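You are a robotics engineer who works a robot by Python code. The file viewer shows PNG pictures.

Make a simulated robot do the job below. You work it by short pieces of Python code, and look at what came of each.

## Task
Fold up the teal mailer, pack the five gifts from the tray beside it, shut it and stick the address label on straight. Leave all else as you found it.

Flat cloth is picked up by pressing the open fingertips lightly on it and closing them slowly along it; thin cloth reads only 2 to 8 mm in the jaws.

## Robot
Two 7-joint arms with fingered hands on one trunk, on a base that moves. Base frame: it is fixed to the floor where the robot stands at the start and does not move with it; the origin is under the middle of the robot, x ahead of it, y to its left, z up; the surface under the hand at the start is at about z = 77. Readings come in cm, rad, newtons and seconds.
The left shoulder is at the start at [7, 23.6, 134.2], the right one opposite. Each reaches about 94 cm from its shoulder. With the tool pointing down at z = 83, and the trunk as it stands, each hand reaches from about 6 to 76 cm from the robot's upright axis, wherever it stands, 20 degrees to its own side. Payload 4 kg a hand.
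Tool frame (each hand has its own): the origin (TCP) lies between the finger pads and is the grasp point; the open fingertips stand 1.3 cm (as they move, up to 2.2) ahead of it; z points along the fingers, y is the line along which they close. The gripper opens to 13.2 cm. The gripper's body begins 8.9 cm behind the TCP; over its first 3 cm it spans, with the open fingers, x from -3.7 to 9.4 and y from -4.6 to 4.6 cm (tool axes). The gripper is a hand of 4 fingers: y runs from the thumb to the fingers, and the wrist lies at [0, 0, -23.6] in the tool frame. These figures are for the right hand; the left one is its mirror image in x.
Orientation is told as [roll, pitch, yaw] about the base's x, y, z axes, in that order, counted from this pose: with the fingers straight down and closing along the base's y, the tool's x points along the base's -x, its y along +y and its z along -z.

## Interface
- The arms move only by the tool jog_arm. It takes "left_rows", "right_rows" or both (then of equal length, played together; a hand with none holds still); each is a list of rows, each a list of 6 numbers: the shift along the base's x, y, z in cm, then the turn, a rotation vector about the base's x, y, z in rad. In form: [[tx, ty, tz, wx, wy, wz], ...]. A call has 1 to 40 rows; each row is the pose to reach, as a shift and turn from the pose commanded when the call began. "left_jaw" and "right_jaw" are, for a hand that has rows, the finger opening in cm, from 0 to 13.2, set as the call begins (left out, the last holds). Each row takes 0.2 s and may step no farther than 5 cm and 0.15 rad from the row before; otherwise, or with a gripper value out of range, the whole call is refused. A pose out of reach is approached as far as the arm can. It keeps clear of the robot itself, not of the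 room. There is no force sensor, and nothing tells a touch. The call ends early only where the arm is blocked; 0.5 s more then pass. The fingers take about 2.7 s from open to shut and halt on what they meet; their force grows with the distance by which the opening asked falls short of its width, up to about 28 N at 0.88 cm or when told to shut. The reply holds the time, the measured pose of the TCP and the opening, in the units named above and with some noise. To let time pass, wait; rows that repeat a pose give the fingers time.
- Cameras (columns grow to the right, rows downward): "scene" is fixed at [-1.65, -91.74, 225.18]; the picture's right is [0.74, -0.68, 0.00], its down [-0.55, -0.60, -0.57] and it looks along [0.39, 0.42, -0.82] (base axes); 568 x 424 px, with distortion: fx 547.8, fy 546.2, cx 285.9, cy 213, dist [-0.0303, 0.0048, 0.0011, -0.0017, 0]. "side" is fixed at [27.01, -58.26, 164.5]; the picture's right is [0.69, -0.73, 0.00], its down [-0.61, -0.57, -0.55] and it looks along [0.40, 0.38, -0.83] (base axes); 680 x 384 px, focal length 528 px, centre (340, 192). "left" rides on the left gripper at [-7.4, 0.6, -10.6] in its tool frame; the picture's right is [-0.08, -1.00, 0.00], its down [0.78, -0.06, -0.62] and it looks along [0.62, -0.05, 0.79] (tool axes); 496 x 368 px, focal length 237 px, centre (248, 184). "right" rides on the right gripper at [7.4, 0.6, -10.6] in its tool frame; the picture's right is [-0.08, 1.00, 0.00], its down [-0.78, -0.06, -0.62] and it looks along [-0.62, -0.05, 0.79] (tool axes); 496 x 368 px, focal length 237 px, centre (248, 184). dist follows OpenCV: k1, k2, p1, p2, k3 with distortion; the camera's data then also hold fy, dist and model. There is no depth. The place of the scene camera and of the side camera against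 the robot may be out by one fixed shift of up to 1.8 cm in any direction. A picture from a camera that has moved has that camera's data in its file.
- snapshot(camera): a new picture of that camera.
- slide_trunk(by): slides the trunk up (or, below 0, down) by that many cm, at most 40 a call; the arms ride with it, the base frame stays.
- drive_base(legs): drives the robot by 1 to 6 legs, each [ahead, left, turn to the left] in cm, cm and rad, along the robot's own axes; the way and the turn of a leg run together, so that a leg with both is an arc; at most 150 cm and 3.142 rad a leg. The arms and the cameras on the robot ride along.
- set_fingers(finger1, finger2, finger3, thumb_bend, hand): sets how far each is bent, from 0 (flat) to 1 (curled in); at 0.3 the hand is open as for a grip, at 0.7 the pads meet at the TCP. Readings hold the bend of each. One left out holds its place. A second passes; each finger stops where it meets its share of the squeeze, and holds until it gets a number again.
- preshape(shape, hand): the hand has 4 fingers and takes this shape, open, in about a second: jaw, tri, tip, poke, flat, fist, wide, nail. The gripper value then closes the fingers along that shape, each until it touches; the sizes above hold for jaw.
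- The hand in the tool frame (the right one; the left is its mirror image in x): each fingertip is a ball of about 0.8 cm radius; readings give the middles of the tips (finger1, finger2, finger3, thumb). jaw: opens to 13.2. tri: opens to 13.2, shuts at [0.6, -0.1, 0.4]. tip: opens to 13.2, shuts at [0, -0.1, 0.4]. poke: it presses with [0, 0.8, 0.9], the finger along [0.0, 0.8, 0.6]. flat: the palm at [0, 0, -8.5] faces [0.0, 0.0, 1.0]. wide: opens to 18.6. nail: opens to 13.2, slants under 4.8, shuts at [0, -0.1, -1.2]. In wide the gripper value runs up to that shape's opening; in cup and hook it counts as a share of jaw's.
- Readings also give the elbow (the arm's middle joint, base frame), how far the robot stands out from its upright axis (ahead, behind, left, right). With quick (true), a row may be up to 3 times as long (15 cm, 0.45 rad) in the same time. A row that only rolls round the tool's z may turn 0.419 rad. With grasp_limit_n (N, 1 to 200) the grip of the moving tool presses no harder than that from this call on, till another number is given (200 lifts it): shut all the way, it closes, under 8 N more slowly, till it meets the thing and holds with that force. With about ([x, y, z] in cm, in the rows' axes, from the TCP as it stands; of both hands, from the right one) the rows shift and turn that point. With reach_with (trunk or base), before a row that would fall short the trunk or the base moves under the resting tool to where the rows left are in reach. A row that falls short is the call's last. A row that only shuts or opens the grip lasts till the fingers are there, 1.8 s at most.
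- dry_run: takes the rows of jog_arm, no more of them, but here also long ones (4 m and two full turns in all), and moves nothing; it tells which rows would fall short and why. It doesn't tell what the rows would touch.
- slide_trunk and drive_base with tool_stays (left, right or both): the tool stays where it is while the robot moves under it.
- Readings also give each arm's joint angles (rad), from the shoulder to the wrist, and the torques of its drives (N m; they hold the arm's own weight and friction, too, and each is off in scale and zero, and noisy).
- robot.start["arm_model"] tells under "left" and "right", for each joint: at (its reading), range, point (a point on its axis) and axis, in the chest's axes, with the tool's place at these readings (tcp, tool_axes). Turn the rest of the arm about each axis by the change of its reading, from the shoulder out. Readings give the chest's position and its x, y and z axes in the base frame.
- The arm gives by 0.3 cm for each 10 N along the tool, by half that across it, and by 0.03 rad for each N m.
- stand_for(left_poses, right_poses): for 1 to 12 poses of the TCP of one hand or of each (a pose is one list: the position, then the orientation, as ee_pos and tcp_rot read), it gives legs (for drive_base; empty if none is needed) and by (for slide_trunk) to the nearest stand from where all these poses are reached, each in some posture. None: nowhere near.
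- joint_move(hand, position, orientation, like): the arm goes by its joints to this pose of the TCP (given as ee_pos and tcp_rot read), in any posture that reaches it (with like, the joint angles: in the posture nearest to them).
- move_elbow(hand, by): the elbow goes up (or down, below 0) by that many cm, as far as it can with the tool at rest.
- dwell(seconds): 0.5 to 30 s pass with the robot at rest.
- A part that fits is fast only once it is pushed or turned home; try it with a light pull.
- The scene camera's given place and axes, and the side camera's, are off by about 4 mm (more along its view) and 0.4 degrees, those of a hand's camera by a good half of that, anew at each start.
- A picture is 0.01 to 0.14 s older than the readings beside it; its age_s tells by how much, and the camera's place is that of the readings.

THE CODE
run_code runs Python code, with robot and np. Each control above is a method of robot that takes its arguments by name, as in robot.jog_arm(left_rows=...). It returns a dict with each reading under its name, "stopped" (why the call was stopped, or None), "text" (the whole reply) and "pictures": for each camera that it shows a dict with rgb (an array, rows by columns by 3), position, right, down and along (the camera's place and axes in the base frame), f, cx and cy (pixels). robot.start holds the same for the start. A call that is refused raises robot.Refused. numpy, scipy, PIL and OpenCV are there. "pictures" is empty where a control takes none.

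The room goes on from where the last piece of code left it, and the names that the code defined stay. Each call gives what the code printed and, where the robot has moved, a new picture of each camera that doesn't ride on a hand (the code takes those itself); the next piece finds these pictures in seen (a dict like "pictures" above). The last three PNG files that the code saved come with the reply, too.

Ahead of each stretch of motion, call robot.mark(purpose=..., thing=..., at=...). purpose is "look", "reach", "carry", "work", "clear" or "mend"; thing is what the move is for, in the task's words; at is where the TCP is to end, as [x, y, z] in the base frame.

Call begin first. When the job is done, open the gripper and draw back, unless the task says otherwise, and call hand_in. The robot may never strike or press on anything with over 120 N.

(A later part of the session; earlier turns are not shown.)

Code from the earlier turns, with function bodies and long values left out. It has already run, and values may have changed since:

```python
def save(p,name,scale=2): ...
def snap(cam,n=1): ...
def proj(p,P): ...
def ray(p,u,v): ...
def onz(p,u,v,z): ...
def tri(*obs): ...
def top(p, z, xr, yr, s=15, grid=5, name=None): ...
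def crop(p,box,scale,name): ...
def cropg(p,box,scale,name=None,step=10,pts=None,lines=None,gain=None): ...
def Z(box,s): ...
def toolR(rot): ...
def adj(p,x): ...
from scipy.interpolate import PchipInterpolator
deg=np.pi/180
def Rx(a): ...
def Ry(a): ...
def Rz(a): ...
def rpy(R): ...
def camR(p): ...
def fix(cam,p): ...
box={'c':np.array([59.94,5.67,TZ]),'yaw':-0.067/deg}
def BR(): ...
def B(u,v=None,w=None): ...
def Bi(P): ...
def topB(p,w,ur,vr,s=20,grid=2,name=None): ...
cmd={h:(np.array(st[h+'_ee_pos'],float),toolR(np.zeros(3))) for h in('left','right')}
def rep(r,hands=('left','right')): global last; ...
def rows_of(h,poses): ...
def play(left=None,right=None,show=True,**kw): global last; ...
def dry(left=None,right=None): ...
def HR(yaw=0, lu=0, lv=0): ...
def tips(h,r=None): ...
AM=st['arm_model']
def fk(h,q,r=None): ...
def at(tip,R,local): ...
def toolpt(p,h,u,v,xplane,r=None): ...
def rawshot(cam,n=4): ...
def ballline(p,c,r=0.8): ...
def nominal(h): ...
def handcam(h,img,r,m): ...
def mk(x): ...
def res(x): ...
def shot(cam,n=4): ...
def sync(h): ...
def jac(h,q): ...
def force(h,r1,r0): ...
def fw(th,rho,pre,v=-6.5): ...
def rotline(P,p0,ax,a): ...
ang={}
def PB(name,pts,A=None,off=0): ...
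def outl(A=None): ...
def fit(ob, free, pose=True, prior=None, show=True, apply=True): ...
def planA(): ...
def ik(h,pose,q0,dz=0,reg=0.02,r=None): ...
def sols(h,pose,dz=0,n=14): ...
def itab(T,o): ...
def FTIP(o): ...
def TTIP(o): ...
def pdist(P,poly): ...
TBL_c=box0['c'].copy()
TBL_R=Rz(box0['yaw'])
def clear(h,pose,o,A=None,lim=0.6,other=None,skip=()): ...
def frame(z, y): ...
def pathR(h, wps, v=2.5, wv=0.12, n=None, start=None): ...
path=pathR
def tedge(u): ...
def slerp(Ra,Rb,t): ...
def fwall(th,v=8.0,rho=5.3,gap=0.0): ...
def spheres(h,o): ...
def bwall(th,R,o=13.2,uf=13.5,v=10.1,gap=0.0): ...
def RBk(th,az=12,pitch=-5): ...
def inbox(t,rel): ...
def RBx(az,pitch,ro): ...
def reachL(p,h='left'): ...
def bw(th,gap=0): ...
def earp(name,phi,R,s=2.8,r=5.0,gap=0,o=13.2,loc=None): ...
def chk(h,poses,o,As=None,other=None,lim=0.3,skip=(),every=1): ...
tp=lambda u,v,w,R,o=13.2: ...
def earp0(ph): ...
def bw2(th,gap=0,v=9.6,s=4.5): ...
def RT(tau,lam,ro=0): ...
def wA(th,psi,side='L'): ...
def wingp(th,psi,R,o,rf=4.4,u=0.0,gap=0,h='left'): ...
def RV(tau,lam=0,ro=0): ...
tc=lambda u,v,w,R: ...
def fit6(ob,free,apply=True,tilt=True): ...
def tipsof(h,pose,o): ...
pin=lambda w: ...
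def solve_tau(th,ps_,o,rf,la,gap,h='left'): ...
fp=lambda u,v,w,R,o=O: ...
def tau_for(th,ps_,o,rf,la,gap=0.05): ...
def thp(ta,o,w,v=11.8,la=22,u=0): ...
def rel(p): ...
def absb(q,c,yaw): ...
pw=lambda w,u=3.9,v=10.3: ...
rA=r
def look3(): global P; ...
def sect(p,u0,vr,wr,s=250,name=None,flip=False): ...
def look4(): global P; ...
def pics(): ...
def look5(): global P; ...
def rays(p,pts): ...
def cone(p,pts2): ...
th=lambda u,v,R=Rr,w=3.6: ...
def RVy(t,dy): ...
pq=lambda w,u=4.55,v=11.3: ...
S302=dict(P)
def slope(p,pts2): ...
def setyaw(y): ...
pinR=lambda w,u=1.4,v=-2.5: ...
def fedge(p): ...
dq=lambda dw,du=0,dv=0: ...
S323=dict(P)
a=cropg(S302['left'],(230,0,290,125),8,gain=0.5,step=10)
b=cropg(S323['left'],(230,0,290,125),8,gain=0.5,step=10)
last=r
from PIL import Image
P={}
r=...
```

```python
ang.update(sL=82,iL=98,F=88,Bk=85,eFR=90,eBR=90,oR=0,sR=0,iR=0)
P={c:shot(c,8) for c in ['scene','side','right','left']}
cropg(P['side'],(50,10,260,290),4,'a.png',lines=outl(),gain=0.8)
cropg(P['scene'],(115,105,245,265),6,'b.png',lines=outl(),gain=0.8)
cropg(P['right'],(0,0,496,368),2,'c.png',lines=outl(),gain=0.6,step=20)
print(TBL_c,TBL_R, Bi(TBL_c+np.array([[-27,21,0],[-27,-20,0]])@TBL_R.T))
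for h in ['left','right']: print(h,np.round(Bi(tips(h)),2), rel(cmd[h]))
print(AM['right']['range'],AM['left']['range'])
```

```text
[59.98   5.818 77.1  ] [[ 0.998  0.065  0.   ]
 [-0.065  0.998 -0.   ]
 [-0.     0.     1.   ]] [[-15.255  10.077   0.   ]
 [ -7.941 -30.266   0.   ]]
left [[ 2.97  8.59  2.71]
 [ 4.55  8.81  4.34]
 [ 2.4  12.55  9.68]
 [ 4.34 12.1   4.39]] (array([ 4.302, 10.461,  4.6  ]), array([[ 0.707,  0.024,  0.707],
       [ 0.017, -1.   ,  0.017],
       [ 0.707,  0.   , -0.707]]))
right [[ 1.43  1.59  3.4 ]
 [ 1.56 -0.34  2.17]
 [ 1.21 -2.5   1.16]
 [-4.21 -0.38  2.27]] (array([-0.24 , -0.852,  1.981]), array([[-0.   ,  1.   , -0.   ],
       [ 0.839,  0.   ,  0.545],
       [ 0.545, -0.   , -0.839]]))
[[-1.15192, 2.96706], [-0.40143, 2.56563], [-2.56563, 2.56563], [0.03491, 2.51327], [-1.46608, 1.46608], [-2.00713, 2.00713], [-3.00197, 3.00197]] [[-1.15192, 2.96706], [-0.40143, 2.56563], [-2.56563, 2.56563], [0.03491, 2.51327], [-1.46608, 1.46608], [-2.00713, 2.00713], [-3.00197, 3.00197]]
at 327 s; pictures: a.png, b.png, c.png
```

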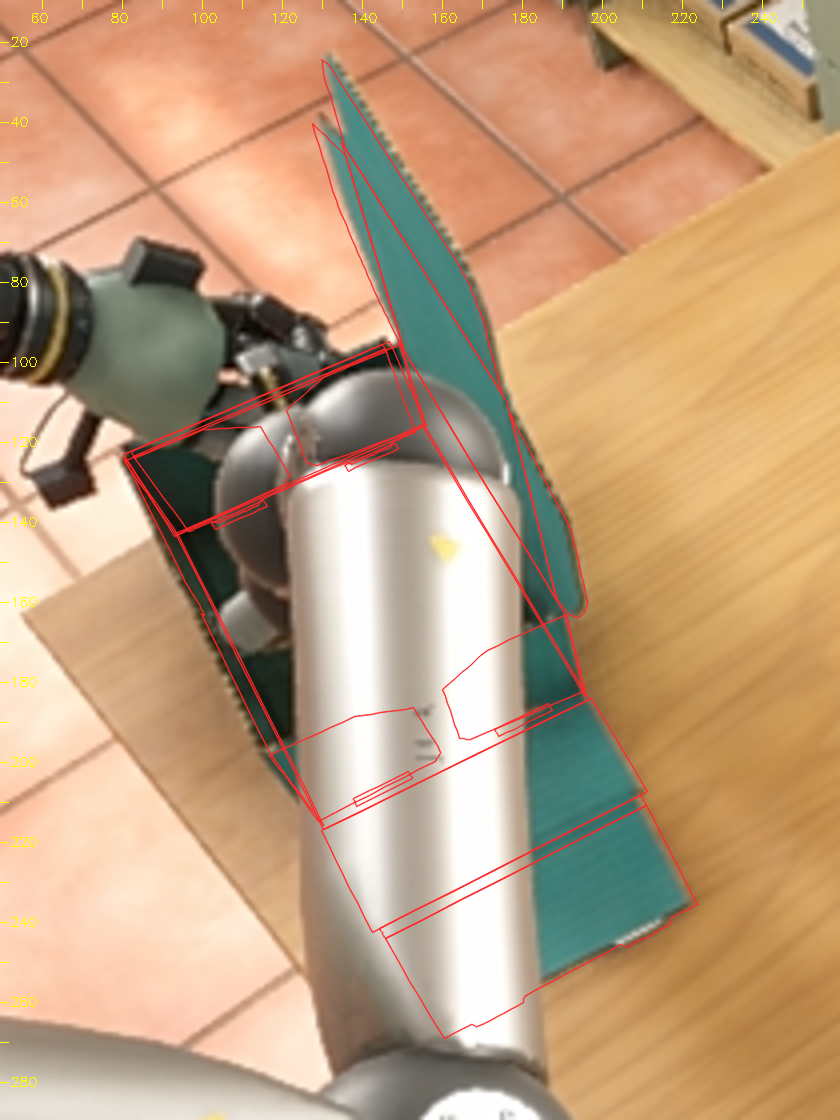

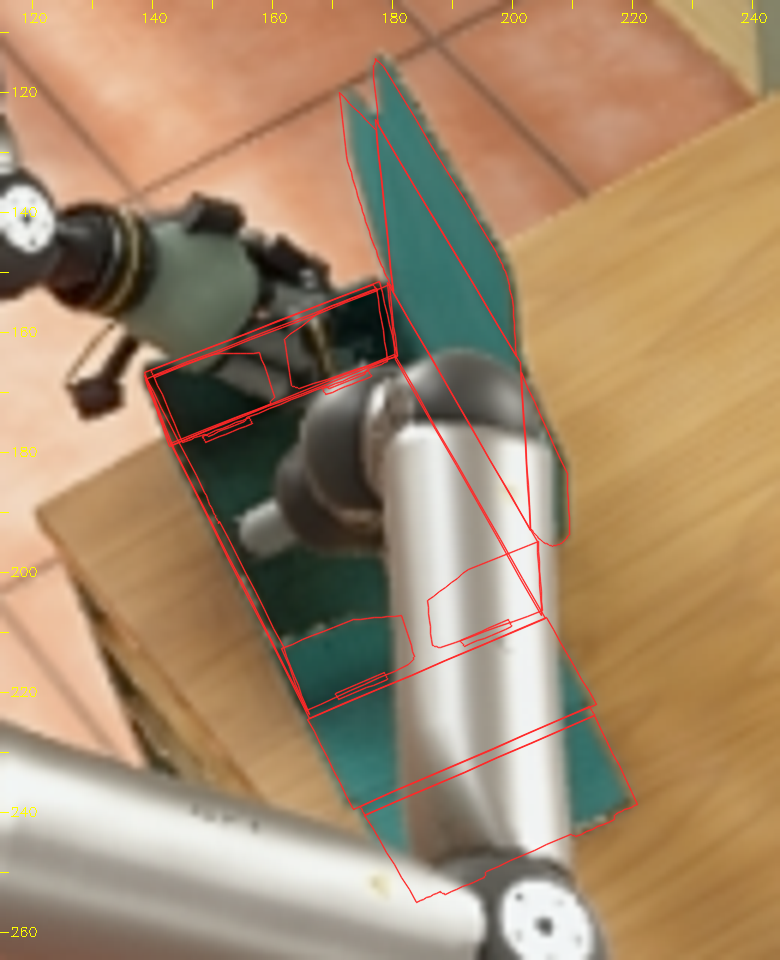

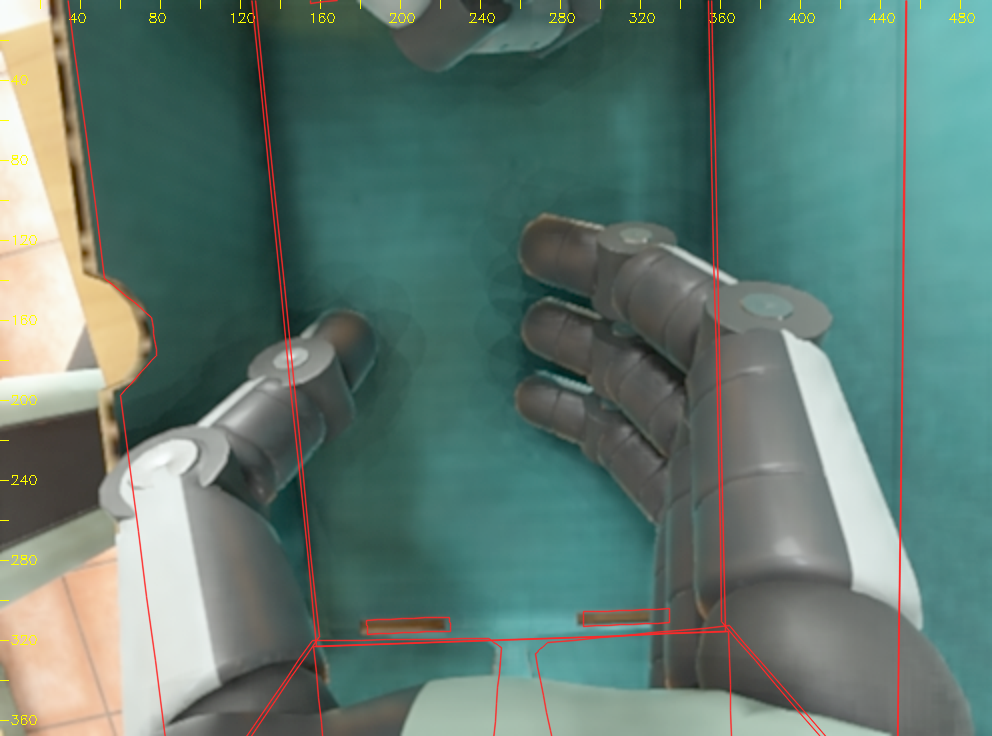

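```python
def RTr(tau,lam,ro=0):
    t,l=tau*deg,lam*deg
    return frame((np.sin(l),np.cos(l)*np.cos(t),-np.cos(l)*np.sin(t)),(0,np.sin(t),np.cos(t)))@Rz(-ro)
def thR(v,w,ta,o,la=22,u=0): return at(B([u,v,w]),RTr(ta,la),TTIP(o))
pL1=cmd['left']
def tiltL(al,dw):
    e=B([0,10.9,0]); Q=BR()@Rx(-al)@BR().T
    return (e+Q@(pL1[0]-e)+[0,0,dw],Q@pL1[1])
print(TTIP(5.6),FTIP(5.6),TTIP(3),FTIP(3))
Rmid=slerp(RV(50),RTr(35,22),0.45)
wp=[tc(-0.3,-2.2,6.5,RV(56)),tc(-0.6,-7,11.5,slerp(RV(54),RTr(35,22),0.12)),tc(-1,-18,13.5,Rmid),thR(-28.5,5.5,31,5.6),thR(-27.8,2.8,28,5.6)]
PR=path('right',wp,v=2.6,wv=0.12); n=len(PR); print(n)
al=np.clip((np.arange(1,n+1)-(n-9))/8,0,1); al=al*al*(3-2*al)*9
PL=[tiltL(a,-0.5*min(1,(i+1)/2)) for i,a in enumerate(al)]
chk('right',PR,5.6,lim=1.2,every=1,other=('left',pL1,1))
dry(PL,PR)
q=np.array(last['right_joint angles'])
for p in PR[::3]+[PR[-1]]:
    q,e,el=ik('right',p,q); print(q.round(2),round(e,2),el.round())
```

```text
[ 0.    -3.765  0.42 ] [0.    3.586 0.526] [ 0.    -2.466  0.417] [0.    2.274 0.5  ]
21
0 [-0.2 -0.9  2.5] {'f2tip/floor': 1.07, 'f3dist/floor': 0.19, 'f3tip/floor': -0.19, 'thtip/floor': 1.11, 'thprox/F': 0.67, 'thmid/F': -0.02, 'f2mid/Bk': 1.2, 'f3mid/Bk': 1.09, 'f3dist/table': 0.41, 'f3tip/table': 0.03}
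1 [-0.3 -1.3  4.2] {'thmid/F': 0.48}
2 [-0.3 -2.1  6.3] {}
3 [-0.4 -3.3  8.3] {}
4 [-0.5 -5.  10.2] {}
5 [-0.6 -6.9 11.5] {}
6 [-0.7 -9.1 12.1] {}
7 [ -0.9 -11.6  12.7] {}
8 [ -1.  -14.2  13.2] {}
9 [ -1.  -16.5  13.4] {}
10 [ -1.  -18.3  13.5] {}
11 [ -0.9 -19.9  13.4] {}
12 [ -0.7 -21.4  13.1] {}
13 [ -0.6 -22.9  12.7] {}
14 [ -0.5 -24.2  12.2] {}
15 [ -0.3 -25.4  11.5] {}
16 [ -0.2 -26.2  10.7] {}
17 [ -0.2 -26.8   9.7] {}
18 [ -0.2 -26.9   8.6] {}
19 [ -0.2 -26.5   6.9] {}
20 [ -0.2 -26.4   6.3] {}
every row is in reach
left fingertips at the last pose, as now bent (base frame): [[52.0, 23.1, 79.6], [53.6, 23.1, 81.2], [52.6, 28.1, 85.9], [54.2, 26.3, 80.8]]
right fingertips at the last pose, as now bent (base frame): [[38.8, -8.2, 84.1], [40.7, -9.5, 84.5], [42.4, -11.1, 84.7], [40.0, -12.2, 79.5]]
[ 0.76  0.63 -1.08  1.88 -1.11 -0.4   2.64] 0.0 [ 28. -27. 103.]
[ 0.82  0.73 -1.02  2.04 -1.19 -0.34  2.75] 0.0 [ 28. -30. 106.]
[ 0.78  0.96 -0.94  2.25 -1.11 -0.3   2.55] 0.0 [ 24. -36. 109.]
[ 0.62  1.32 -0.91  2.39 -0.78 -0.22  2.07] 0.0 [ 15. -42. 116.]
[ 0.5   1.59 -1.05  2.41 -0.34 -0.13  1.51] 0.0 [  9. -43. 122.]
[ 0.38  1.68 -1.22  2.32  0.04  0.04  0.93] 0.0 [  7. -43. 125.]
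[ 0.31  1.62 -1.29  2.18  0.21  0.21  0.69] 0.0 [  8. -43. 123.]
[ 0.29  1.55 -1.32  2.11  0.26  0.25  0.67] 0.0 [  9. -43. 120.]
at 327 s; pictures: scene, side
```

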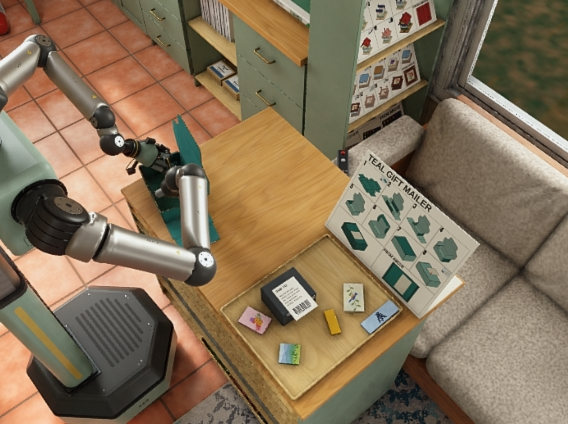

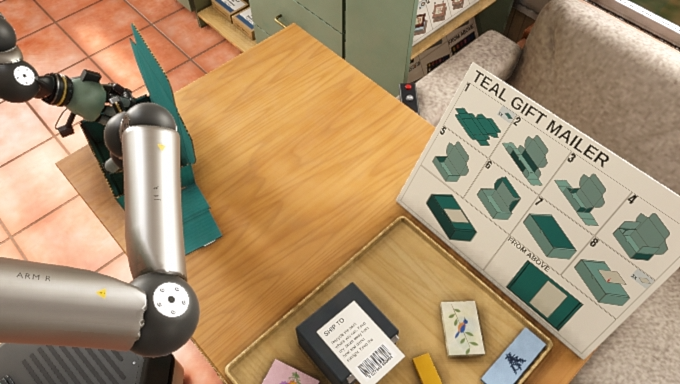

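```python
from scipy.optimize import minimize
def chain(a):
    # returns the points (s,w) of the wing, s outward from the box's middle
    P=[np.array([10.8,0.11])]; t=0
    for L,x in zip((6.55,0.65,6.4),a):
        t+=x*deg; P.append(P[-1]+L*np.array([np.cos(t),np.sin(t)]))
    return np.array(P)
def sdist(P,c):
    best=(1e9,0,0)
    for i in range(3):
        d=P[i+1]-P[i]; L=np.linalg.norm(d); d/=L; r=np.clip((c-P[i])@d,0,L); e=c-(P[i]+r*d); D=np.linalg.norm(e)
        if D<abs(best[0]): best=(D*np.sign(e@np.array([d[1],-d[0]])),i,r)
    return best
def wsim(steps,k=(1,1,1),yield_=22,hard=0.28):
    a=np.zeros(3); rest=np.zeros(3)
    for lab,circ in steps:
        def E(x):
            e=x-rest; mx=np.maximum(yield_/(1-hard)+rest*hard/(1-hard),0)
            return np.sum(np.array(k)*np.where(e<mx,0.5*e*e,0.5*mx*mx+mx*(e-mx)+0.5*hard*(e-mx)**2))/100
        act=[c for c in circ if sdist(chain(a),np.array(c[:2]))[0]>-0.5]
        cons=[{'type':'ineq','fun':(lambda x,c=c: sdist(chain(x),np.array(c[:2]))[0]-c[2]-0.11)} for c in act]+[{'type':'ineq','fun':lambda x:91-x[0]}]
        a=minimize(E,a+0.5,constraints=cons,method='SLSQP').x
        mx=yield_/(1-hard)+rest*hard/(1-hard); rest=np.where(a-rest>mx,rest+(a-rest-mx)*(1-hard),rest)
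        Pc=chain(a); print(lab,'th %.0f psi %.0f'%(a[0],a[1]+a[2]),'end',Pc[-1].round(1),[(round(d[0]-c[2]-0.11,1),d[1],round(d[2],1)) for c in circ for d in [sdist(Pc,np.array(c[:2]))]])
def circs(p,o):
    T,r=tipsof('right',p,o); return [(-T[i,1],T[i,2],r[i]) for i in (3,0)]
nm,S=spheres('right',3); print([x for x in nm if x.endswith('tip')])
W=[(-21.8,3.6,26,4),(-21.2,5.5,24,3),(-19.6,7.8,22,3),(-17.4,9.3,20,3),(-15,10.2,20,3),(-12.8,10.4,20,3),(-11.8,9.6,20,3),(-11.8,8.2,20,3),(-11.8,7,21,3.3),(-11.8,5.8,25,4.3),(-11.8,4.8,32,5.3),(-11.8,4.4,39,5.6),(-11.8,4.6,48,5.6),(-11.8,4.8,58,5.6)]
def dense(W,m=3):
    W=np.array(W); t=np.arange(len(W)); return PchipInterpolator(t,W)(np.linspace(0,len(W)-1,(len(W)-1)*m+1))
st=[(np.round(x,1).tolist(),circs(thR(*x),x[3])) for x in dense(W,2)]
wsim(st); print(); wsim(st,k=(1,3,3))
for x in [(50,35,33),(75,42,32),(90.5,62,39),(90,94,58)]:
    p=wingp(x[0],x[1],RT(x[2],22),5.6,4.6); print(x,Bi(p[0]+p[1]@TTIP(5.6)).round(2))
```

```text
['f1tip', 'f2tip', 'f3tip', 'thtip']
[-21.8, 3.6, 26.0, 4.0] th -0 psi -0 end [24.4  0.1] [(np.float64(-4.5), 2, np.float64(3.8)), (np.float64(-9.1), 2, np.float64(0.4))]
[-21.6, 4.5, 25.0, 3.3] th -0 psi -0 end [24.4  0.1] [(np.float64(-5.4), 2, np.float64(3.6)), (np.float64(-9.5), 2, np.float64(0.6))]
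[-21.2, 5.5, 24.0, 3.0] th -0 psi -0 end [24.4  0.1] [(np.float64(-6.4), 2, np.float64(3.2)), (np.float64(-10.2), 2, np.float64(0.4))]
[-20.5, 6.7, 23.0, 3.0] th -0 psi -0 end [24.4  0.1] [(np.float64(-7.6), 2, np.float64(2.5)), (np.float64(-11.5), 1, np.float64(0.5))]
[-19.6, 7.8, 22.0, 3.0] th -0 psi -0 end [24.4  0.1] [(np.float64(-8.7), 2, np.float64(1.6)), (np.float64(-12.6), 0, np.float64(6.2))]
[-18.6, 8.6, 20.8, 3.0] th -0 psi -0 end [24.4  0.1] [(np.float64(-9.5), 2, np.float64(0.6)), (np.float64(-13.5), 0, np.float64(5.2))]
[-17.4, 9.3, 20.0, 3.0] th -0 psi -0 end [24.4  0.1] [(np.float64(-10.2), 1, np.float64(0.0)), (np.float64(-14.2), 0, np.float64(4.1))]
[-16.2, 9.8, 20.0, 3.0] th -0 psi -0 end [24.4  0.1] [(np.float64(-10.7), 0, np.float64(5.4)), (np.float64(-14.8), 0, np.float64(2.9))]
[-15.0, 10.2, 20.0, 3.0] th -0 psi 0 end [24.4  0.1] [(np.float64(-11.1), 0, np.float64(4.2)), (np.float64(-15.1), 0, np.float64(1.7))]
[-13.8, 10.3, 20.0, 3.0] th -0 psi -0 end [24.4  0.1] [(np.float64(-11.2), 0, np.float64(3.0)), (np.float64(-15.3), 0, np.float64(0.5))]
[-12.8, 10.4, 20.0, 3.0] th -0 psi -0 end [24.4  0.1] [(np.float64(-11.3), 0, np.float64(2.0)), (np.float64(-15.3), 0, np.float64(0.0))]
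[-12.1, 10.1, 20.0, 3.0] th -0 psi -0 end [24.4  0.1] [(np.float64(-11.0), 0, np.float64(1.3)), (np.float64(-15.1), 0, np.float64(0.0))]
[-11.8, 9.6, 20.0, 3.0] th -0 psi -0 end [24.4  0.1] [(np.float64(-10.5), 0, np.float64(1.0)), (np.float64(-14.6), 0, np.float64(0.0))]
[-11.8, 8.9, 20.0, 3.0] th -0 psi -0 end [24.4  0.1] [(np.float64(-9.8), 0, np.float64(1.0)), (np.float64(-14.0), 0, np.float64(0.0))]
[-11.8, 8.2, 20.0, 3.0] th -0 psi -0 end [24.4  0.1] [(np.float64(-9.1), 0, np.float64(1.0)), (np.float64(-13.2), 0, np.float64(0.0))]
[-11.8, 7.6, 20.3, 3.1] th -0 psi -0 end [24.4  0.1] [(np.float64(-8.5), 0, np.float64(1.0)), (np.float64(-12.7), 0, np.float64(0.0))]
[-11.8, 7.0, 21.0, 3.3] th -0 psi -0 end [24.4  0.1] [(np.float64(-7.9), 0, np.float64(1.0)), (np.float64(-12.3), 0, np.float64(0.0))]
[-11.8, 6.4, 22.6, 3.7] th 0 psi 0 end [24.4  0.1] [(np.float64(-7.3), 0, np.float64(1.0)), (np.float64(-12.0), 0, np.float64(0.0))]
[-11.8, 5.8, 25.0, 4.3] th 0 psi 0 end [24.4  0.1] [(np.float64(-6.7), 0, np.float64(1.0)), (np.float64(-11.9), 0, np.float64(0.0))]
[-11.8, 5.2, 28.3, 4.9] th -0 psi 0 end [24.4  0.1] [(np.float64(-6.1), 0, np.float64(1.0)), (np.float64(-11.8), 0, np.float64(0.0))]
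[-11.8, 4.8, 32.0, 5.3] th -0 psi -0 end [24.4  0.1] [(np.float64(-5.7), 0, np.float64(1.0)), (np.float64(-11.7), 0, np.float64(0.0))]
[-11.8, 4.5, 35.4, 5.5] th -0 psi -0 end [24.4  0.1] [(np.float64(-5.4), 0, np.float64(1.0)), (np.float64(-11.5), 0, np.float64(0.0))]
[-11.8, 4.4, 39.0, 5.6] th -0 psi -0 end [24.4  0.1] [(np.float64(-5.3), 0, np.float64(1.0)), (np.float64(-11.3), 0, np.float64(0.0))]
[-11.8, 4.5, 43.3, 5.6] th -0 psi -0 end [24.4  0.1] [(np.float64(-5.3), 0, np.float64(1.0)), (np.float64(-11.1), 0, np.float64(0.0))]
[-11.8, 4.6, 48.0, 5.6] th -0 psi -0 end [24.4  0.1] [(np.float64(-5.5), 0, np.float64(1.0)), (np.float64(-11.0), 0, np.float64(0.0))]
[-11.8, 4.7, 52.9, 5.6] th -0 psi -0 end [24.4  0.1] [(np.float64(-5.6), 0, np.float64(1.0)), (np.float64(-10.8), 0, np.float64(0.0))]
[-11.8, 4.8, 58.0, 5.6] th -0 psi -0 end [24.4  0.1] [(np.float64(-5.7), 0, np.float64(1.0)), (np.float64(-10.6), 0, np.float64(0.0))]

[-21.8, 3.6, 26.0, 4.0] th -0 psi -0 end [24.4  0.1] [(np.float64(-4.5), 2, np.float64(3.8)), (np.float64(-9.1), 2, np.float64(0.4))]
[-21.6, 4.5, 25.0, 3.3] th -0 psi -0 end [24.4  0.1] [(np.float64(-5.4), 2, np.float64(3.6)), (np.float64(-9.5), 2, np.float64(0.6))]
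[-21.2, 5.5, 24.0, 3.0] th -0 psi -0 end [24.4  0.1] [(np.float64(-6.4), 2, np.float64(3.2)), (np.float64(-10.2), 2, np.float64(0.4))]
[-20.5, 6.7, 23.0, 3.0] th -0 psi -0 end [24.4  0.1] [(np.float64(-7.6), 2, np.float64(2.5)), (np.float64(-11.5), 1, np.float64(0.5))]
[-19.6, 7.8, 22.0, 3.0] th -0 psi -0 end [24.4  0.1] [(np.float64(-8.7), 2, np.float64(1.6)), (np.float64(-12.6), 0, np.float64(6.2))]
[-18.6, 8.6, 20.8, 3.0] th -0 psi -0 end [24.4  0.1] [(np.float64(-9.5), 2, np.float64(0.6)), (np.float64(-13.5), 0, np.float64(5.2))]
[-17.4, 9.3, 20.0, 3.0] th -0 psi -0 end [24.4  0.1] [(np.float64(-10.2), 1, np.float64(0.0)), (np.float64(-14.2), 0, np.float64(4.1))]
[-16.2, 9.8, 20.0, 3.0] th -0 psi -0 end [24.4  0.1] [(np.float64(-10.7), 0, np.float64(5.4)), (np.float64(-14.8), 0, np.float64(2.9))]
[-15.0, 10.2, 20.0, 3.0] th -0 psi -0 end [24.4  0.1] [(np.float64(-11.1), 0, np.float64(4.2)), (np.float64(-15.1), 0, np.float64(1.7))]
[-13.8, 10.3, 20.0, 3.0] th -0 psi -0 end [24.4  0.1] [(np.float64(-11.2), 0, np.float64(3.0)), (np.float64(-15.3), 0, np.float64(0.5))]
[-12.8, 10.4, 20.0, 3.0] th -0 psi -0 end [24.4  0.1] [(np.float64(-11.3), 0, np.float64(2.0)), (np.float64(-15.3), 0, np.float64(0.0))]
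[-12.1, 10.1, 20.0, 3.0] th -0 psi -0 end [24.4  0.1] [(np.float64(-11.0), 0, np.float64(1.3)), (np.float64(-15.1), 0, np.float64(0.0))]
[-11.8, 9.6, 20.0, 3.0] th -0 psi -0 end [24.4  0.1] [(np.float64(-10.5), 0, np.float64(1.0)), (np.float64(-14.6), 0, np.float64(0.0))]
[-11.8, 8.9, 20.0, 3.0] th -0 psi -0 end [24.4  0.1] [(np.float64(-9.8), 0, np.float64(1.0)), (np.float64(-14.0), 0, np.float64(0.0))]
[-11.8, 8.2, 20.0, 3.0] th -0 psi -0 end [24.4  0.1] [(np.float64(-9.1), 0, np.float64(1.0)), (np.float64(-13.2), 0, np.float64(0.0))]
[-11.8, 7.6, 20.3, 3.1] th -0 psi -0 end [24.4  0.1] [(np.float64(-8.5), 0, np.float64(1.0)), (np.float64(-12.7), 0, np.float64(0.0))]
[-11.8, 7.0, 21.0, 3.3] th -0 psi -0 end [24.4  0.1] [(np.float64(-7.9), 0, np.float64(1.0)), (np.float64(-12.3), 0, np.float64(0.0))]
[-11.8, 6.4, 22.6, 3.7] th -0 psi -0 end [24.4  0.1] [(np.float64(-7.3), 0, np.float64(1.0)), (np.float64(-12.0), 0, np.float64(0.0))]
[-11.8, 5.8, 25.0, 4.3] th -0 psi -0 end [24.4  0.1] [(np.float64(-6.7), 0, np.float64(1.0)), (np.float64(-11.9), 0, np.float64(0.0))]
[-11.8, 5.2, 28.3, 4.9] th -0 psi -0 end [24.4  0.1] [(np.float64(-6.1), 0, np.float64(1.0)), (np.float64(-11.8), 0, np.float64(0.0))]
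[-11.8, 4.8, 32.0, 5.3] th -0 psi -0 end [24.4  0.1] [(np.float64(-5.7), 0, np.float64(1.0)), (np.float64(-11.7), 0, np.float64(0.0))]
[-11.8, 4.5, 35.4, 5.5] th -0 psi -0 end [24.4  0.1] [(np.float64(-5.4), 0, np.float64(1.0)), (np.float64(-11.5), 0, np.float64(0.0))]
[-11.8, 4.4, 39.0, 5.6] th -0 psi -0 end [24.4  0.1] [(np.float64(-5.3), 0, np.float64(1.0)), (np.float64(-11.3), 0, np.float64(0.0))]
[-11.8, 4.5, 43.3, 5.6] th -0 psi -0 end [24.4  0.1] [(np.float64(-5.3), 0, np.float64(1.0)), (np.float64(-11.1), 0, np.float64(0.0))]
[-11.8, 4.6, 48.0, 5.6] th -0 psi -0 end [24.4  0.1] [(np.float64(-5.5), 0, np.float64(1.0)), (np.float64(-11.0), 0, np.float64(0.0))]
[-11.8, 4.7, 52.9, 5.6] th -0 psi -0 end [24.4  0.1] [(np.float64(-5.6), 0, np.float64(1.0)), (np.float64(-10.8), 0, np.float64(0.0))]
[-11.8, 4.8, 58.0, 5.6] th -0 psi -0 end [24.4  0.1] [(np.float64(-5.7), 0, np.float64(1.0)), (np.float64(-10.6), 0, np.float64(0.0))]
(50, 35, 33) [-0.04 21.32  4.07]
(75, 42, 32) [-0.04 15.88  5.81]
(90.5, 62, 39) [-0.04 11.81  5.2 ]
(90, 94, 58) [-0.04 11.91  4.57]
at 327 s; pictures: none, as the robot has not moved
```

```python
np.set_printoptions(legacy='1.25',suppress=True,precision=3,linewidth=200)
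pre=[(None,[(22,w,0.87)]) for w in np.arange(-0.9,3.6,0.4)]
def wsim(steps,k=(1,1,1),yield_=22,hard=0.28):
    a=np.zeros(3); rest=np.zeros(3); act=set([0])
    for lab,circ in steps:
        def E(x):
            e=x-rest; mx=np.maximum(yield_/(1-hard)+rest*hard/(1-hard),0)
            return np.sum(np.array(k)*np.where(e<mx,0.5*e*e,0.5*mx*mx+mx*(e-mx)+0.5*hard*(e-mx)**2))/100
        for j,c in enumerate(circ):
            if sdist(chain(a),np.array(c[:2]))[0]>0: act.add(j)
        cons=[{'type':'ineq','fun':(lambda x,c=circ[j]: sdist(chain(x),np.array(c[:2]))[0]-c[2]-0.11)} for j in act]+[{'type':'ineq','fun':lambda x:91-x[0]}]
        a=minimize(E,a+1.5,constraints=cons,method='SLSQP').x
        mx=yield_/(1-hard)+rest*hard/(1-hard); rest=np.where(a-rest>mx,rest+(a-rest-mx)*(1-hard),rest)
        Pc=chain(a)
        if lab: print(lab,'th %.0f psi %.0f'%(a[0],a[1]+a[2]),'end',Pc[-1].round(1),[(round(d[0]-c[2]-0.11,1),d[1],round(d[2],1)) for c in circ for d in [sdist(Pc,np.array(c[:2]))]])
st=[(np.round(x,1).tolist() if i%4==0 else None,circs(thR(*x),x[3])) for i,x in enumerate(dense(W,4))]
wsim(pre+st); print(); wsim(pre+st,k=(1,3,3))
```

```text
[-21.8, 3.6, 26.0, 4.0] th 17 psi 14 end [23.2  5.5] [(0.0, 2, 4.2), (-5.7, 2, 3.8)]
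[-21.2, 5.5, 24.0, 3.0] th 24 psi 20 end [21.9  7.6] [(0.0, 2, 4.4), (-4.7, 2, 5.2)]
[-19.6, 7.8, 22.0, 3.0] th 34 psi 28 end [19.6 10. ] [(0.0, 2, 4.5), (-4.2, 2, 6.4)]
[-17.4, 9.3, 20.0, 3.0] th 47 psi 30 end [16.9 11.7] [(0.0, 2, 4.1), (-3.6, 2, 6.4)]
[-15.0, 10.2, 20.0, 3.0] th 61 psi 32 end [13.9 12.8] [(0.0, 2, 3.7), (-3.0, 2, 6.4)]
[-12.8, 10.4, 20.0, 3.0] th 73 psi 32 end [11.  13.2] [(0.0, 2, 3.2), (-2.4, 2, 6.4)]
[-11.8, 9.6, 20.0, 3.0] th 83 psi 26 end [ 9.5 13.3] [(0.0, 2, 2.1), (-1.4, 2, 6.4)]
[-11.8, 8.2, 20.0, 3.0] th 88 psi 13 end [ 9.8 13.6] [(-0.0, 2, 0.7), (-1.6, 2, 5.3)]
[-11.8, 7.0, 21.0, 3.3] th 90 psi 2 end [10.6 13.7] [(-0.0, 1, 0.3), (-2.5, 2, 4.1)]
[-11.8, 5.8, 25.0, 4.3] th 90 psi 0 end [10.8 13.7] [(-0.0, 0, 5.7), (-3.4, 2, 3.6)]
[-11.8, 4.8, 32.0, 5.3] th 90 psi 0 end [10.9 13.7] [(-0.0, 0, 4.7), (-4.5, 2, 2.9)]
[-11.8, 4.4, 39.0, 5.6] th 90 psi 0 end [10.9 13.7] [(0.0, 0, 4.3), (-5.3, 2, 2.2)]
[-11.8, 4.6, 48.0, 5.6] th 90 psi 0 end [10.9 13.7] [(-0.0, 0, 4.5), (-6.1, 2, 1.5)]
[-11.8, 4.8, 58.0, 5.6] th 90 psi -0 end [10.9 13.7] [(-0.0, 0, 4.7), (-6.7, 2, 0.5)]

[-21.8, 3.6, 26.0, 4.0] th 20 psi 5 end [23.3  5.4] [(0.0, 2, 4.3), (-5.7, 2, 3.3)]
[-21.2, 5.5, 24.0, 3.0] th 29 psi 8 end [22.2  7.5] [(-0.0, 2, 4.4), (-4.8, 2, 4.6)]
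[-19.6, 7.8, 22.0, 3.0] th 42 psi 9 end [20.1 10. ] [(0.0, 2, 4.4), (-4.5, 2, 5.9)]
[-17.4, 9.3, 20.0, 3.0] th 55 psi 10 end [17.5 11.9] [(0.0, 2, 4.0), (-4.0, 2, 6.4)]
[-15.0, 10.2, 20.0, 3.0] th 69 psi 10 end [14.6 13.1] [(0.0, 2, 3.6), (-3.3, 2, 6.4)]
[-12.8, 10.4, 20.0, 3.0] th 81 psi 10 end [11.8 13.6] [(0.0, 2, 3.2), (-2.6, 2, 6.4)]
[-11.8, 9.6, 20.0, 3.0] th 88 psi 8 end [10.4 13.7] [(0.0, 2, 2.2), (-2.0, 2, 6.4)]
[-11.8, 8.2, 20.0, 3.0] th 89 psi 5 end [10.5 13.7] [(-0.0, 2, 0.8), (-2.2, 2, 5.1)]
[-11.8, 7.0, 21.0, 3.3] th 90 psi 1 end [10.8 13.7] [(-0.0, 1, 0.3), (-2.6, 2, 4.1)]
[-11.8, 5.8, 25.0, 4.3] th 90 psi 0 end [10.8 13.7] [(-0.0, 0, 5.7), (-3.4, 2, 3.6)]
[-11.8, 4.8, 32.0, 5.3] th 90 psi -0 end [10.9 13.7] [(0.0, 0, 4.7), (-4.5, 2, 2.9)]
[-11.8, 4.4, 39.0, 5.6] th 90 psi 0 end [10.9 13.7] [(0.0, 0, 4.3), (-5.3, 2, 2.2)]
[-11.8, 4.6, 48.0, 5.6] th 90 psi 0 end [10.9 13.7] [(-0.0, 0, 4.5), (-6.1, 2, 1.5)]
[-11.8, 4.8, 58.0, 5.6] th 90 psi -0 end [10.9 13.7] [(0.0, 0, 4.7), (-6.7, 2, 0.5)]
at 327 s; pictures: none, as the robot has not moved
```

```python
def F1(o): return np.r_[2.3,FTIP(o)[1:]]
def Rr(ta,rho,la=22): return RTr(ta,la)@Rz(90-rho)
def f1p(v,w,R,o=5.6,u=0): return at(B([u,v,w]),R,F1(o))
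def f1w(th,psi,R,o=5.6,rf=4.6,u=0,gap=0):
    A=wA(th,psi,'R'); Pp=PB('iR',[(u,-(18+rf))],A,0)[0]; nn=Pp-PB('iR',[(u,-(18+rf))],A,1)[0]
    return at(B(Pp+nn*(0.9+gap)),R,F1(o))
R0=Rr(22,12,16)
wp=[tc(-0.3,-2.2,6.5,RV(56)),tc(-0.8,-7,11,slerp(RV(54),R0,0.12)),tc(-2,-17,12.5,slerp(RV(54),R0,0.55)),f1p(-27,10,slerp(RV(54),R0,0.9)),f1p(-26.6,6.6,R0)]
PR=path('right',wp,v=2.8,wv=0.12); n=len(PR); print(n)
al=np.clip((np.arange(1,n+1)-(n-6))/8,0,1)
al=np.clip((np.arange(1,n+4)-(n-5))/8,0,1); al=al*al*(3-2*al)*14
PL=[tiltL(a,-0.5*min(1,(i+1)/2)) for i,a in enumerate(al)]; print(al.round(1))
chk('right',PR,5.6,lim=1.5,every=1,other=('left',pL1,1))
dry(PL,PR)
q=np.array(last['right_joint angles'])
seq=PR[::3]+[PR[-1]]
WW=[(26,18,22,12,16),(38,27,26,40,18),(52,35,30,68,20),(75,42,32,90,22)]
S2=[f1w(a,b,Rr(t,rho,la),u=-1) for a,b,t,rho,la in WW]
S3=[wingp(a,b,RTr(t,22),5.6,4.6,h='right') for a,b,t in [(75,42,32),(90.5,62,39),(90,94,58)]]+[thR(-11.8,w,t,o) for t,o,w in [(68,5.0,4.9),(78,4.4,4.8),(87,3.6,4.6),(94,2.6,4.2),(98,0,3.9)]]+[tc(4.5,-10.5,4.3,RTr(90,45))]
for p in seq+S2+S3:
    q,e,el=ik('right',p,q); print(Bi(p[0]).round(1),q.round(2),round(e,2),el.round())
chk('right',S2,5.6,As=[wA(a,b,'R') for a,b,*_ in WW],lim=1.0)
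```

```text
16
[ 0.   0.   0.   0.   0.   0.   0.   0.   0.   0.   0.   0.6  2.2  4.4  7.   9.6 11.8 13.4 14. ]
0 [-0.2 -0.9  2.6] {'f2tip/floor': 1.17, 'f3dist/floor': 0.29, 'f3tip/floor': -0.08, 'thtip/floor': 1.19, 'thprox/F': 0.7, 'thmid/F': -0.01, 'thdist/F': 1.43, 'f1mid/Bk': 1.44, 'f2mid/Bk': 1.21, 'f3mid/Bk': 1.1, 'f1mid/lid': 1.32, 'f2mid/lid': 1.23, 'f2tip/table': 1.39, 'f3dist/table': 0.51, 'f3tip/table': 0.14, 'thtip/table': 1.41}
1 [-0.2 -1.4  4.5] {'thmid/F': 0.61, 'thdist/F': 1.48, 'f3mid/Bk': 1.28, 'f1mid/lid': 1.49, 'f2mid/lid': 1.38, 'f3mid/lid': 1.27}
2 [-0.3 -2.4  6.8] {}
3 [-0.5 -4.1  9.1] {}
4 [-0.7 -6.4 10.7] {}
5 [-1.  -8.7 11.5] {}
6 [ -1.3 -11.4  12. ] {}
7 [ -1.7 -14.2  12.4] {}
8 [ -2.  -16.9  12.5] {}
9 [ -2.3 -19.8  12.2] {}
10 [ -2.6 -23.   11.2] {}
11 [ -2.9 -25.8   9.9] {}
12 [ -3.1 -27.7   8.2] {}
13 [ -3.1 -28.    6.3] {}
14 [ -3.1 -27.6   4.4] {}
15 [ -3.1 -27.4   3.7] {}
every row is in reach
left fingertips at the last pose, as now bent (base frame): [[52.0, 23.4, 79.7], [53.7, 23.5, 81.3], [52.8, 28.8, 85.5], [54.3, 26.7, 80.6]]
right fingertips at the last pose, as now bent (base frame): [[38.5, -10.0, 83.1], [38.7, -11.0, 81.0], [38.5, -12.2, 79.0], [33.7, -8.9, 79.4]]
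[-0.2 -0.9  2.6] [ 0.76  0.63 -1.08  1.88 -1.11 -0.41  2.64] 0.0 [ 28. -27. 103.]
[-0.5 -4.1  9.1] [ 0.8   0.77 -0.99  2.07 -1.16 -0.31  2.76] 0.0 [ 27. -31. 106.]
[ -1.3 -11.4  12. ] [ 0.52  1.12 -0.8   2.28 -0.87 -0.18  2.56] 0.0 [ 17. -39. 109.]
[ -2.3 -19.8  12.2] [-0.48  1.13  0.11  2.3  -0.73  0.05  2.17] 0.0 [  3. -40. 109.]
[ -3.1 -27.7   8.2] [-0.81  0.99  0.36  2.11 -0.71  0.35  1.83] 0.0 [ -4. -38. 109.]
[ -3.1 -27.4   3.7] [-0.7   0.92  0.18  1.95 -0.66  0.44  1.66] 0.0 [ -4. -37. 106.]
[ -3.1 -27.4   3.7] [-0.7   0.92  0.18  1.95 -0.66  0.44  1.66] 0.0 [ -4. -37. 106.]
[ -4.1 -22.    3. ] [-0.61  0.85  0.06  2.01 -0.64  0.29  1.65] 0.0 [ -4. -35. 103.]
[ -2.4 -21.    4.8] [-0.6   0.92  0.03  2.1  -0.57  0.16  1.25] 0.0 [ -2. -36. 104.]
[ -0.4 -19.    7.2] [-0.5   0.97 -0.03  2.19 -0.53 -0.01  0.86] 0.0 [  0. -37. 105.]
[  0.9 -14.2   9.3] [-0.3   0.92 -0.18  2.26 -0.56 -0.22  0.54] 0.0 [  3. -36. 102.]
[ -0.2 -14.2   9.2] [-0.34  0.93 -0.17  2.28 -0.54 -0.23  0.53] 0.0 [  3. -36. 102.]
[-0.2 -9.7  8.4] [-0.12  0.8  -0.34  2.29 -0.67 -0.51  0.56] 0.0 [  7. -33.  98.]
[-0.2 -8.9  6.9] [ 0.25  0.69 -0.57  2.29 -1.18 -0.9   0.95] 0.0 [ 16. -29.  97.]
[-0.2 -8.7  6.6] [ 0.69  0.67 -0.99  2.24 -1.47 -0.93  1.45] 0.0 [ 26. -28. 102.]
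[-0.2 -8.8  5.8] [ 1.22  0.56 -1.59  2.18 -1.47 -0.78  1.85] 0.0 [ 36. -25. 113.]
[-0.2 -9.1  5.1] [ 1.45  0.38 -1.85  2.11 -1.47 -0.63  2.02] 0.0 [ 40. -19. 118.]
[-0.2 -9.5  4.4] [ 1.54  0.24 -1.97  2.04 -1.47 -0.52  2.08] 0.0 [ 41. -14. 121.]
[ -0.1 -10.8   4.1] [ 1.58  0.2  -2.03  2.02 -1.47 -0.46  2.1 ] 0.0 [ 41. -13. 122.]
[  4.5 -10.5   4.3] [ 1.64 -0.04 -2.37  2.05 -1.47 -0.83  2.56] 0.0 [ 42.  -5. 124.]
0 [ -4.1 -22.    3. ] {'f1dist/iR': 0.12, 'f1tip/iR': 0.0, 'thdist/table': 0.99, 'thtip/table': 0.88}
1 [ -2.4 -21.    4.8] {'f1dist/iR': 0.16, 'f1tip/iR': 0.0}
2 [ -0.4 -19.    7.2] {'f1dist/iR': 0.23, 'f1tip/iR': -0.0}
3 [  0.9 -14.2   9.3] {'f1dist/iR': 0.39, 'f1tip/iR': 0.0, 'f2tip/iR': 0.86}
at 327 s; pictures: scene, side
```

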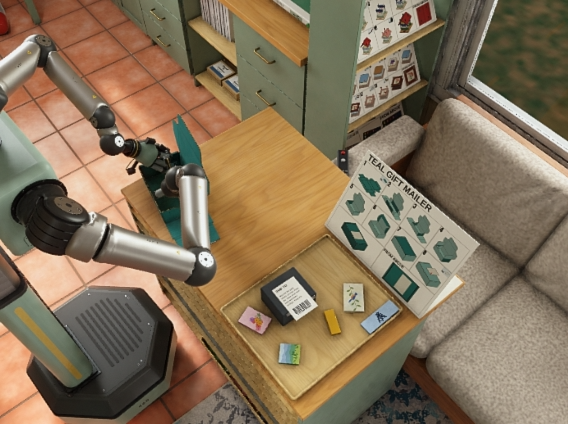

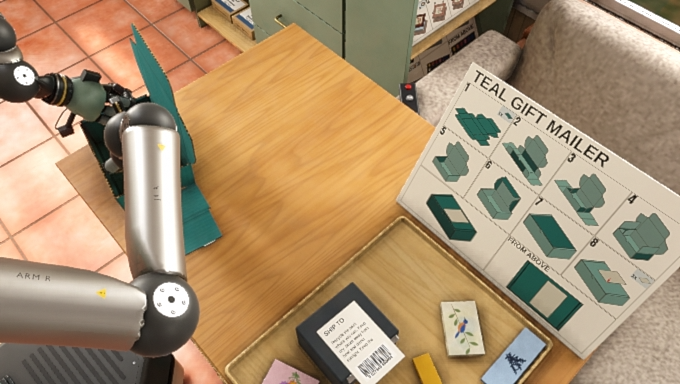

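```python
def seqR(la2):
    return [wingp(a,b,RTr(t,la),5.6,4.6,h='right') for a,b,t,la in [(75,42,32,22),(90,94,58,(22+la2)/2)]]+[thR(-11.8,w,t,o,la2) for t,o,w in [(78,4.4,4.8),(98,0,3.9)]]+[tc(4.5,-10.5,4.3,RTr(90,45))]
y0=box['yaw']; piv=B([4.7,10.6,0])
for yaw in (-14,0):
  setyaw(yaw)
  for dz in (0,12):
    for la2 in (22,40):
        q=np.array([-0.3,0.92,-0.18,2.26,-0.56,-0.22,0.54]); print('yaw',yaw,'dz',dz,'la',la2)
        for p in seqR(la2)[1:]:
            q,e,el=ik('right',p,q,dz); print('   ',q.round(2),round(e,2),el.round())
setyaw(y0); print(box)
```

```text
yaw -14 dz 0 la 22
    [ 0.26  0.69 -0.58  2.29 -1.18 -0.9   0.96] 0.0 [ 16. -29.  97.]
    [ 1.22  0.56 -1.59  2.18 -1.47 -0.78  1.85] 0.0 [ 36. -25. 113.]
    [ 1.58  0.2  -2.03  2.02 -1.47 -0.46  2.1 ] 0.0 [ 41. -13. 122.]
    [ 1.64 -0.04 -2.37  2.05 -1.47 -0.83  2.56] 0.0 [ 42.  -5. 124.]
yaw -14 dz 0 la 40
    [-0.01  0.62 -0.5   2.35 -0.71 -1.11  0.42] 0.0 [  9. -28.  94.]
    [ 0.32  0.56 -0.93  2.26 -0.87 -1.6   0.66] 0.0 [ 18. -25.  95.]
    [ 0.31  0.45 -0.98  2.15 -0.69 -1.88  0.26] 0.0 [ 18. -21.  93.]
    [ 0.5   0.58 -1.12  2.11 -0.73 -1.67  0.53] 0.0 [ 23. -25.  97.]
yaw -14 dz 12 la 22
    [-0.06  0.6  -0.56  2.02 -0.54 -0.83  0.17] 0.0 [  8. -27. 106.]
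    [ 0.05  0.41 -0.62  1.97 -0.66 -1.3   0.11] 0.0 [ 11. -21. 103.]
    [ 0.17  0.32 -0.76  1.82 -0.68 -1.65  0.09] 0.0 [ 15. -17. 103.]
    [ 0.92  0.53 -1.9   1.83 -0.22 -1.44  0.68] 0.0 [ 31. -24. 115.]
yaw -14 dz 12 la 40
    [-0.25  0.46 -0.53  2.06 -0.1  -0.84 -0.32] 0.0 [  1. -23. 104.]
    [-0.08  0.33 -0.99  1.93  0.99 -0.97 -1.21] 0.0 [  6. -17. 102.]
    [-0.03  0.09 -0.99  1.72  1.47 -0.89 -1.86] 0.0 [  7.  -9. 100.]
    [-0.05  0.18 -0.89  1.74  1.12 -0.85 -1.52] 0.0 [  7. -12. 101.]
yaw 0 dz 0 la 22
    [ 0.42  0.79 -0.62  2.09 -1.13 -0.54  0.7 ] 0.0 [ 20. -32. 101.]
    [ 0.83  0.66 -1.04  2.05 -1.47 -0.77  1.11] 0.0 [ 29. -28. 105.]
    [ 1.42  0.43 -1.82  1.96 -1.47 -0.63  1.55] 0.0 [ 39. -20. 118.]
    [ 1.47  0.51 -2.09  2.04 -0.95 -1.1   1.38] 0.0 [ 38. -23. 119.]
yaw 0 dz 0 la 40
    [ 0.23  0.77 -0.53  2.18 -0.94 -0.72  0.53] 0.0 [ 15. -32.  99.]
    [ 0.36  0.72 -0.86  2.22 -0.72 -1.22  0.33] 0.0 [ 19. -30.  98.]
    [ 0.35  0.57 -0.88  2.14 -0.79 -1.57  0.13] 0.0 [ 19. -25.  95.]
    [ 0.69  0.75 -1.28  2.08 -0.41 -1.31  0.18] 0.0 [ 25. -30. 103.]
yaw 0 dz 12 la 22
    [ 0.17  0.65 -0.57  1.83 -0.84 -0.56  0.2 ] 0.0 [ 14. -28. 108.]
    [ 0.3   0.53 -0.7   1.83 -1.   -1.01  0.29] 0.0 [ 18. -25. 107.]
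    [ 0.38  0.37 -0.78  1.69 -1.23 -1.39  0.4 ] 0.0 [ 21. -19. 105.]
    [ 0.91  0.64 -1.89  1.78  0.15 -1.13  0.12] 0.0 [ 30. -27. 116.]
yaw 0 dz 12 la 40
    [ 0.01  0.63 -0.53  1.91 -0.56 -0.63 -0.01] 0.0 [ 10. -28. 106.]
    [ 0.12  0.63 -0.96  1.94  0.18 -0.97 -0.52] 0.0 [ 12. -27. 106.]
    [ 0.48  0.59 -1.51  1.83  0.7  -1.26 -0.79] 0.0 [ 21. -25. 108.]
    [ 0.41  0.61 -1.32  1.76  0.46 -1.04 -0.61] 0.0 [ 20. -26. 108.]
{'c': array([46.765, 15.059, 77.1  ]), 'yaw': -14.0}
at 327 s; pictures: none, as the robot has not moved
```

```python
robot.mark(purpose='reach',thing='left side wall of the mailer',at=[float(x) for x in pL1[0]])
r=robot.set_fingers(hand='left',finger1=0.66,finger2=0.75,thumb_bend=0.72); last=r
print(r['left_bend'],r['left_fingertips'],r['left_width'])
robot.mark(purpose='reach',thing='right side wall of the mailer',at=[float(x) for x in PR[-1][0]])
r=play(PL,PR,right_jaw=5.6)
print(r['left_bend'],r['left_fingertips'],r['right_fingertips'],force('left',r,rA).round(1))
P={c:shot(c,6) for c in ['scene','side','right','left']}
def tl(lines,al):
    e=B([0,10.9,0]); Q=BR()@Rx(-al)@BR().T; return [e+(np.array(l)-e)@Q.T for l in lines]
cropg(P['side'],(50,10,260,330),3,'a.png',lines=tl(outl(),14),gain=0.8)
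cropg(P['right'],(0,0,496,368),2,'b.png',lines=tl(outl(),14),gain=0.6,step=20)
cropg(P['left'],(0,0,496,368),2,'c.png',gain=0.6,step=20)
```

```text
[0.66, 0.67, 1.0, 0.7] [[-2.29, 1.46, 0.51], [-0.01, 1.37, 0.53], [2.3, -2.07, -4.83], [0.09, -0.79, 0.29]] 1.75
left pos [53.71 25.14 81.37] err [-0.03 -0.12  0.2 ] roterr [-0.008 -0.001 -0.004] w 1.87 box [ 4.3  11.46  4.27]
   q [1.421, 0.82, -2.169, 2.093, -0.066, -0.792, 0.501] tau [14.86, 2.62, 6.85, 0.5, 1.17, -0.11, 0.12]
right pos [ 37.07 -10.64  80.86] err [-0.1   0.16  0.06] roterr [-0.003  0.005  0.002] w 5.56 box [ -3.19 -27.28   3.76]
   q [0.002, 1.496, -1.101, 1.977, 0.271, 0.492, 2.018] tau [5.38, 14.78, 6.55, 2.73, 1.5, 0.19, 0.01]
['clock: 332.5', "left joints allow a turn about the tool's z of: [3.665, -2.793]", "right joints allow a turn about the tool's z of: [0.873, -4.887]"]
[0.66, 0.68, 1.0, 0.67] [[-2.29, 1.41, 0.66], [0.09, 1.23, 0.41], [2.3, -2.07, -4.83], [0.03, -1.03, 0.16]] [[2.33, 3.66, 0.45], [-0.01, 3.6, 0.45], [-2.3, 3.63, 0.59], [0.04, -3.81, 0.4]] [-0.4  2.3  0.6]
at 332 s; pictures: scene, side, a.png, b.png, c.png
```

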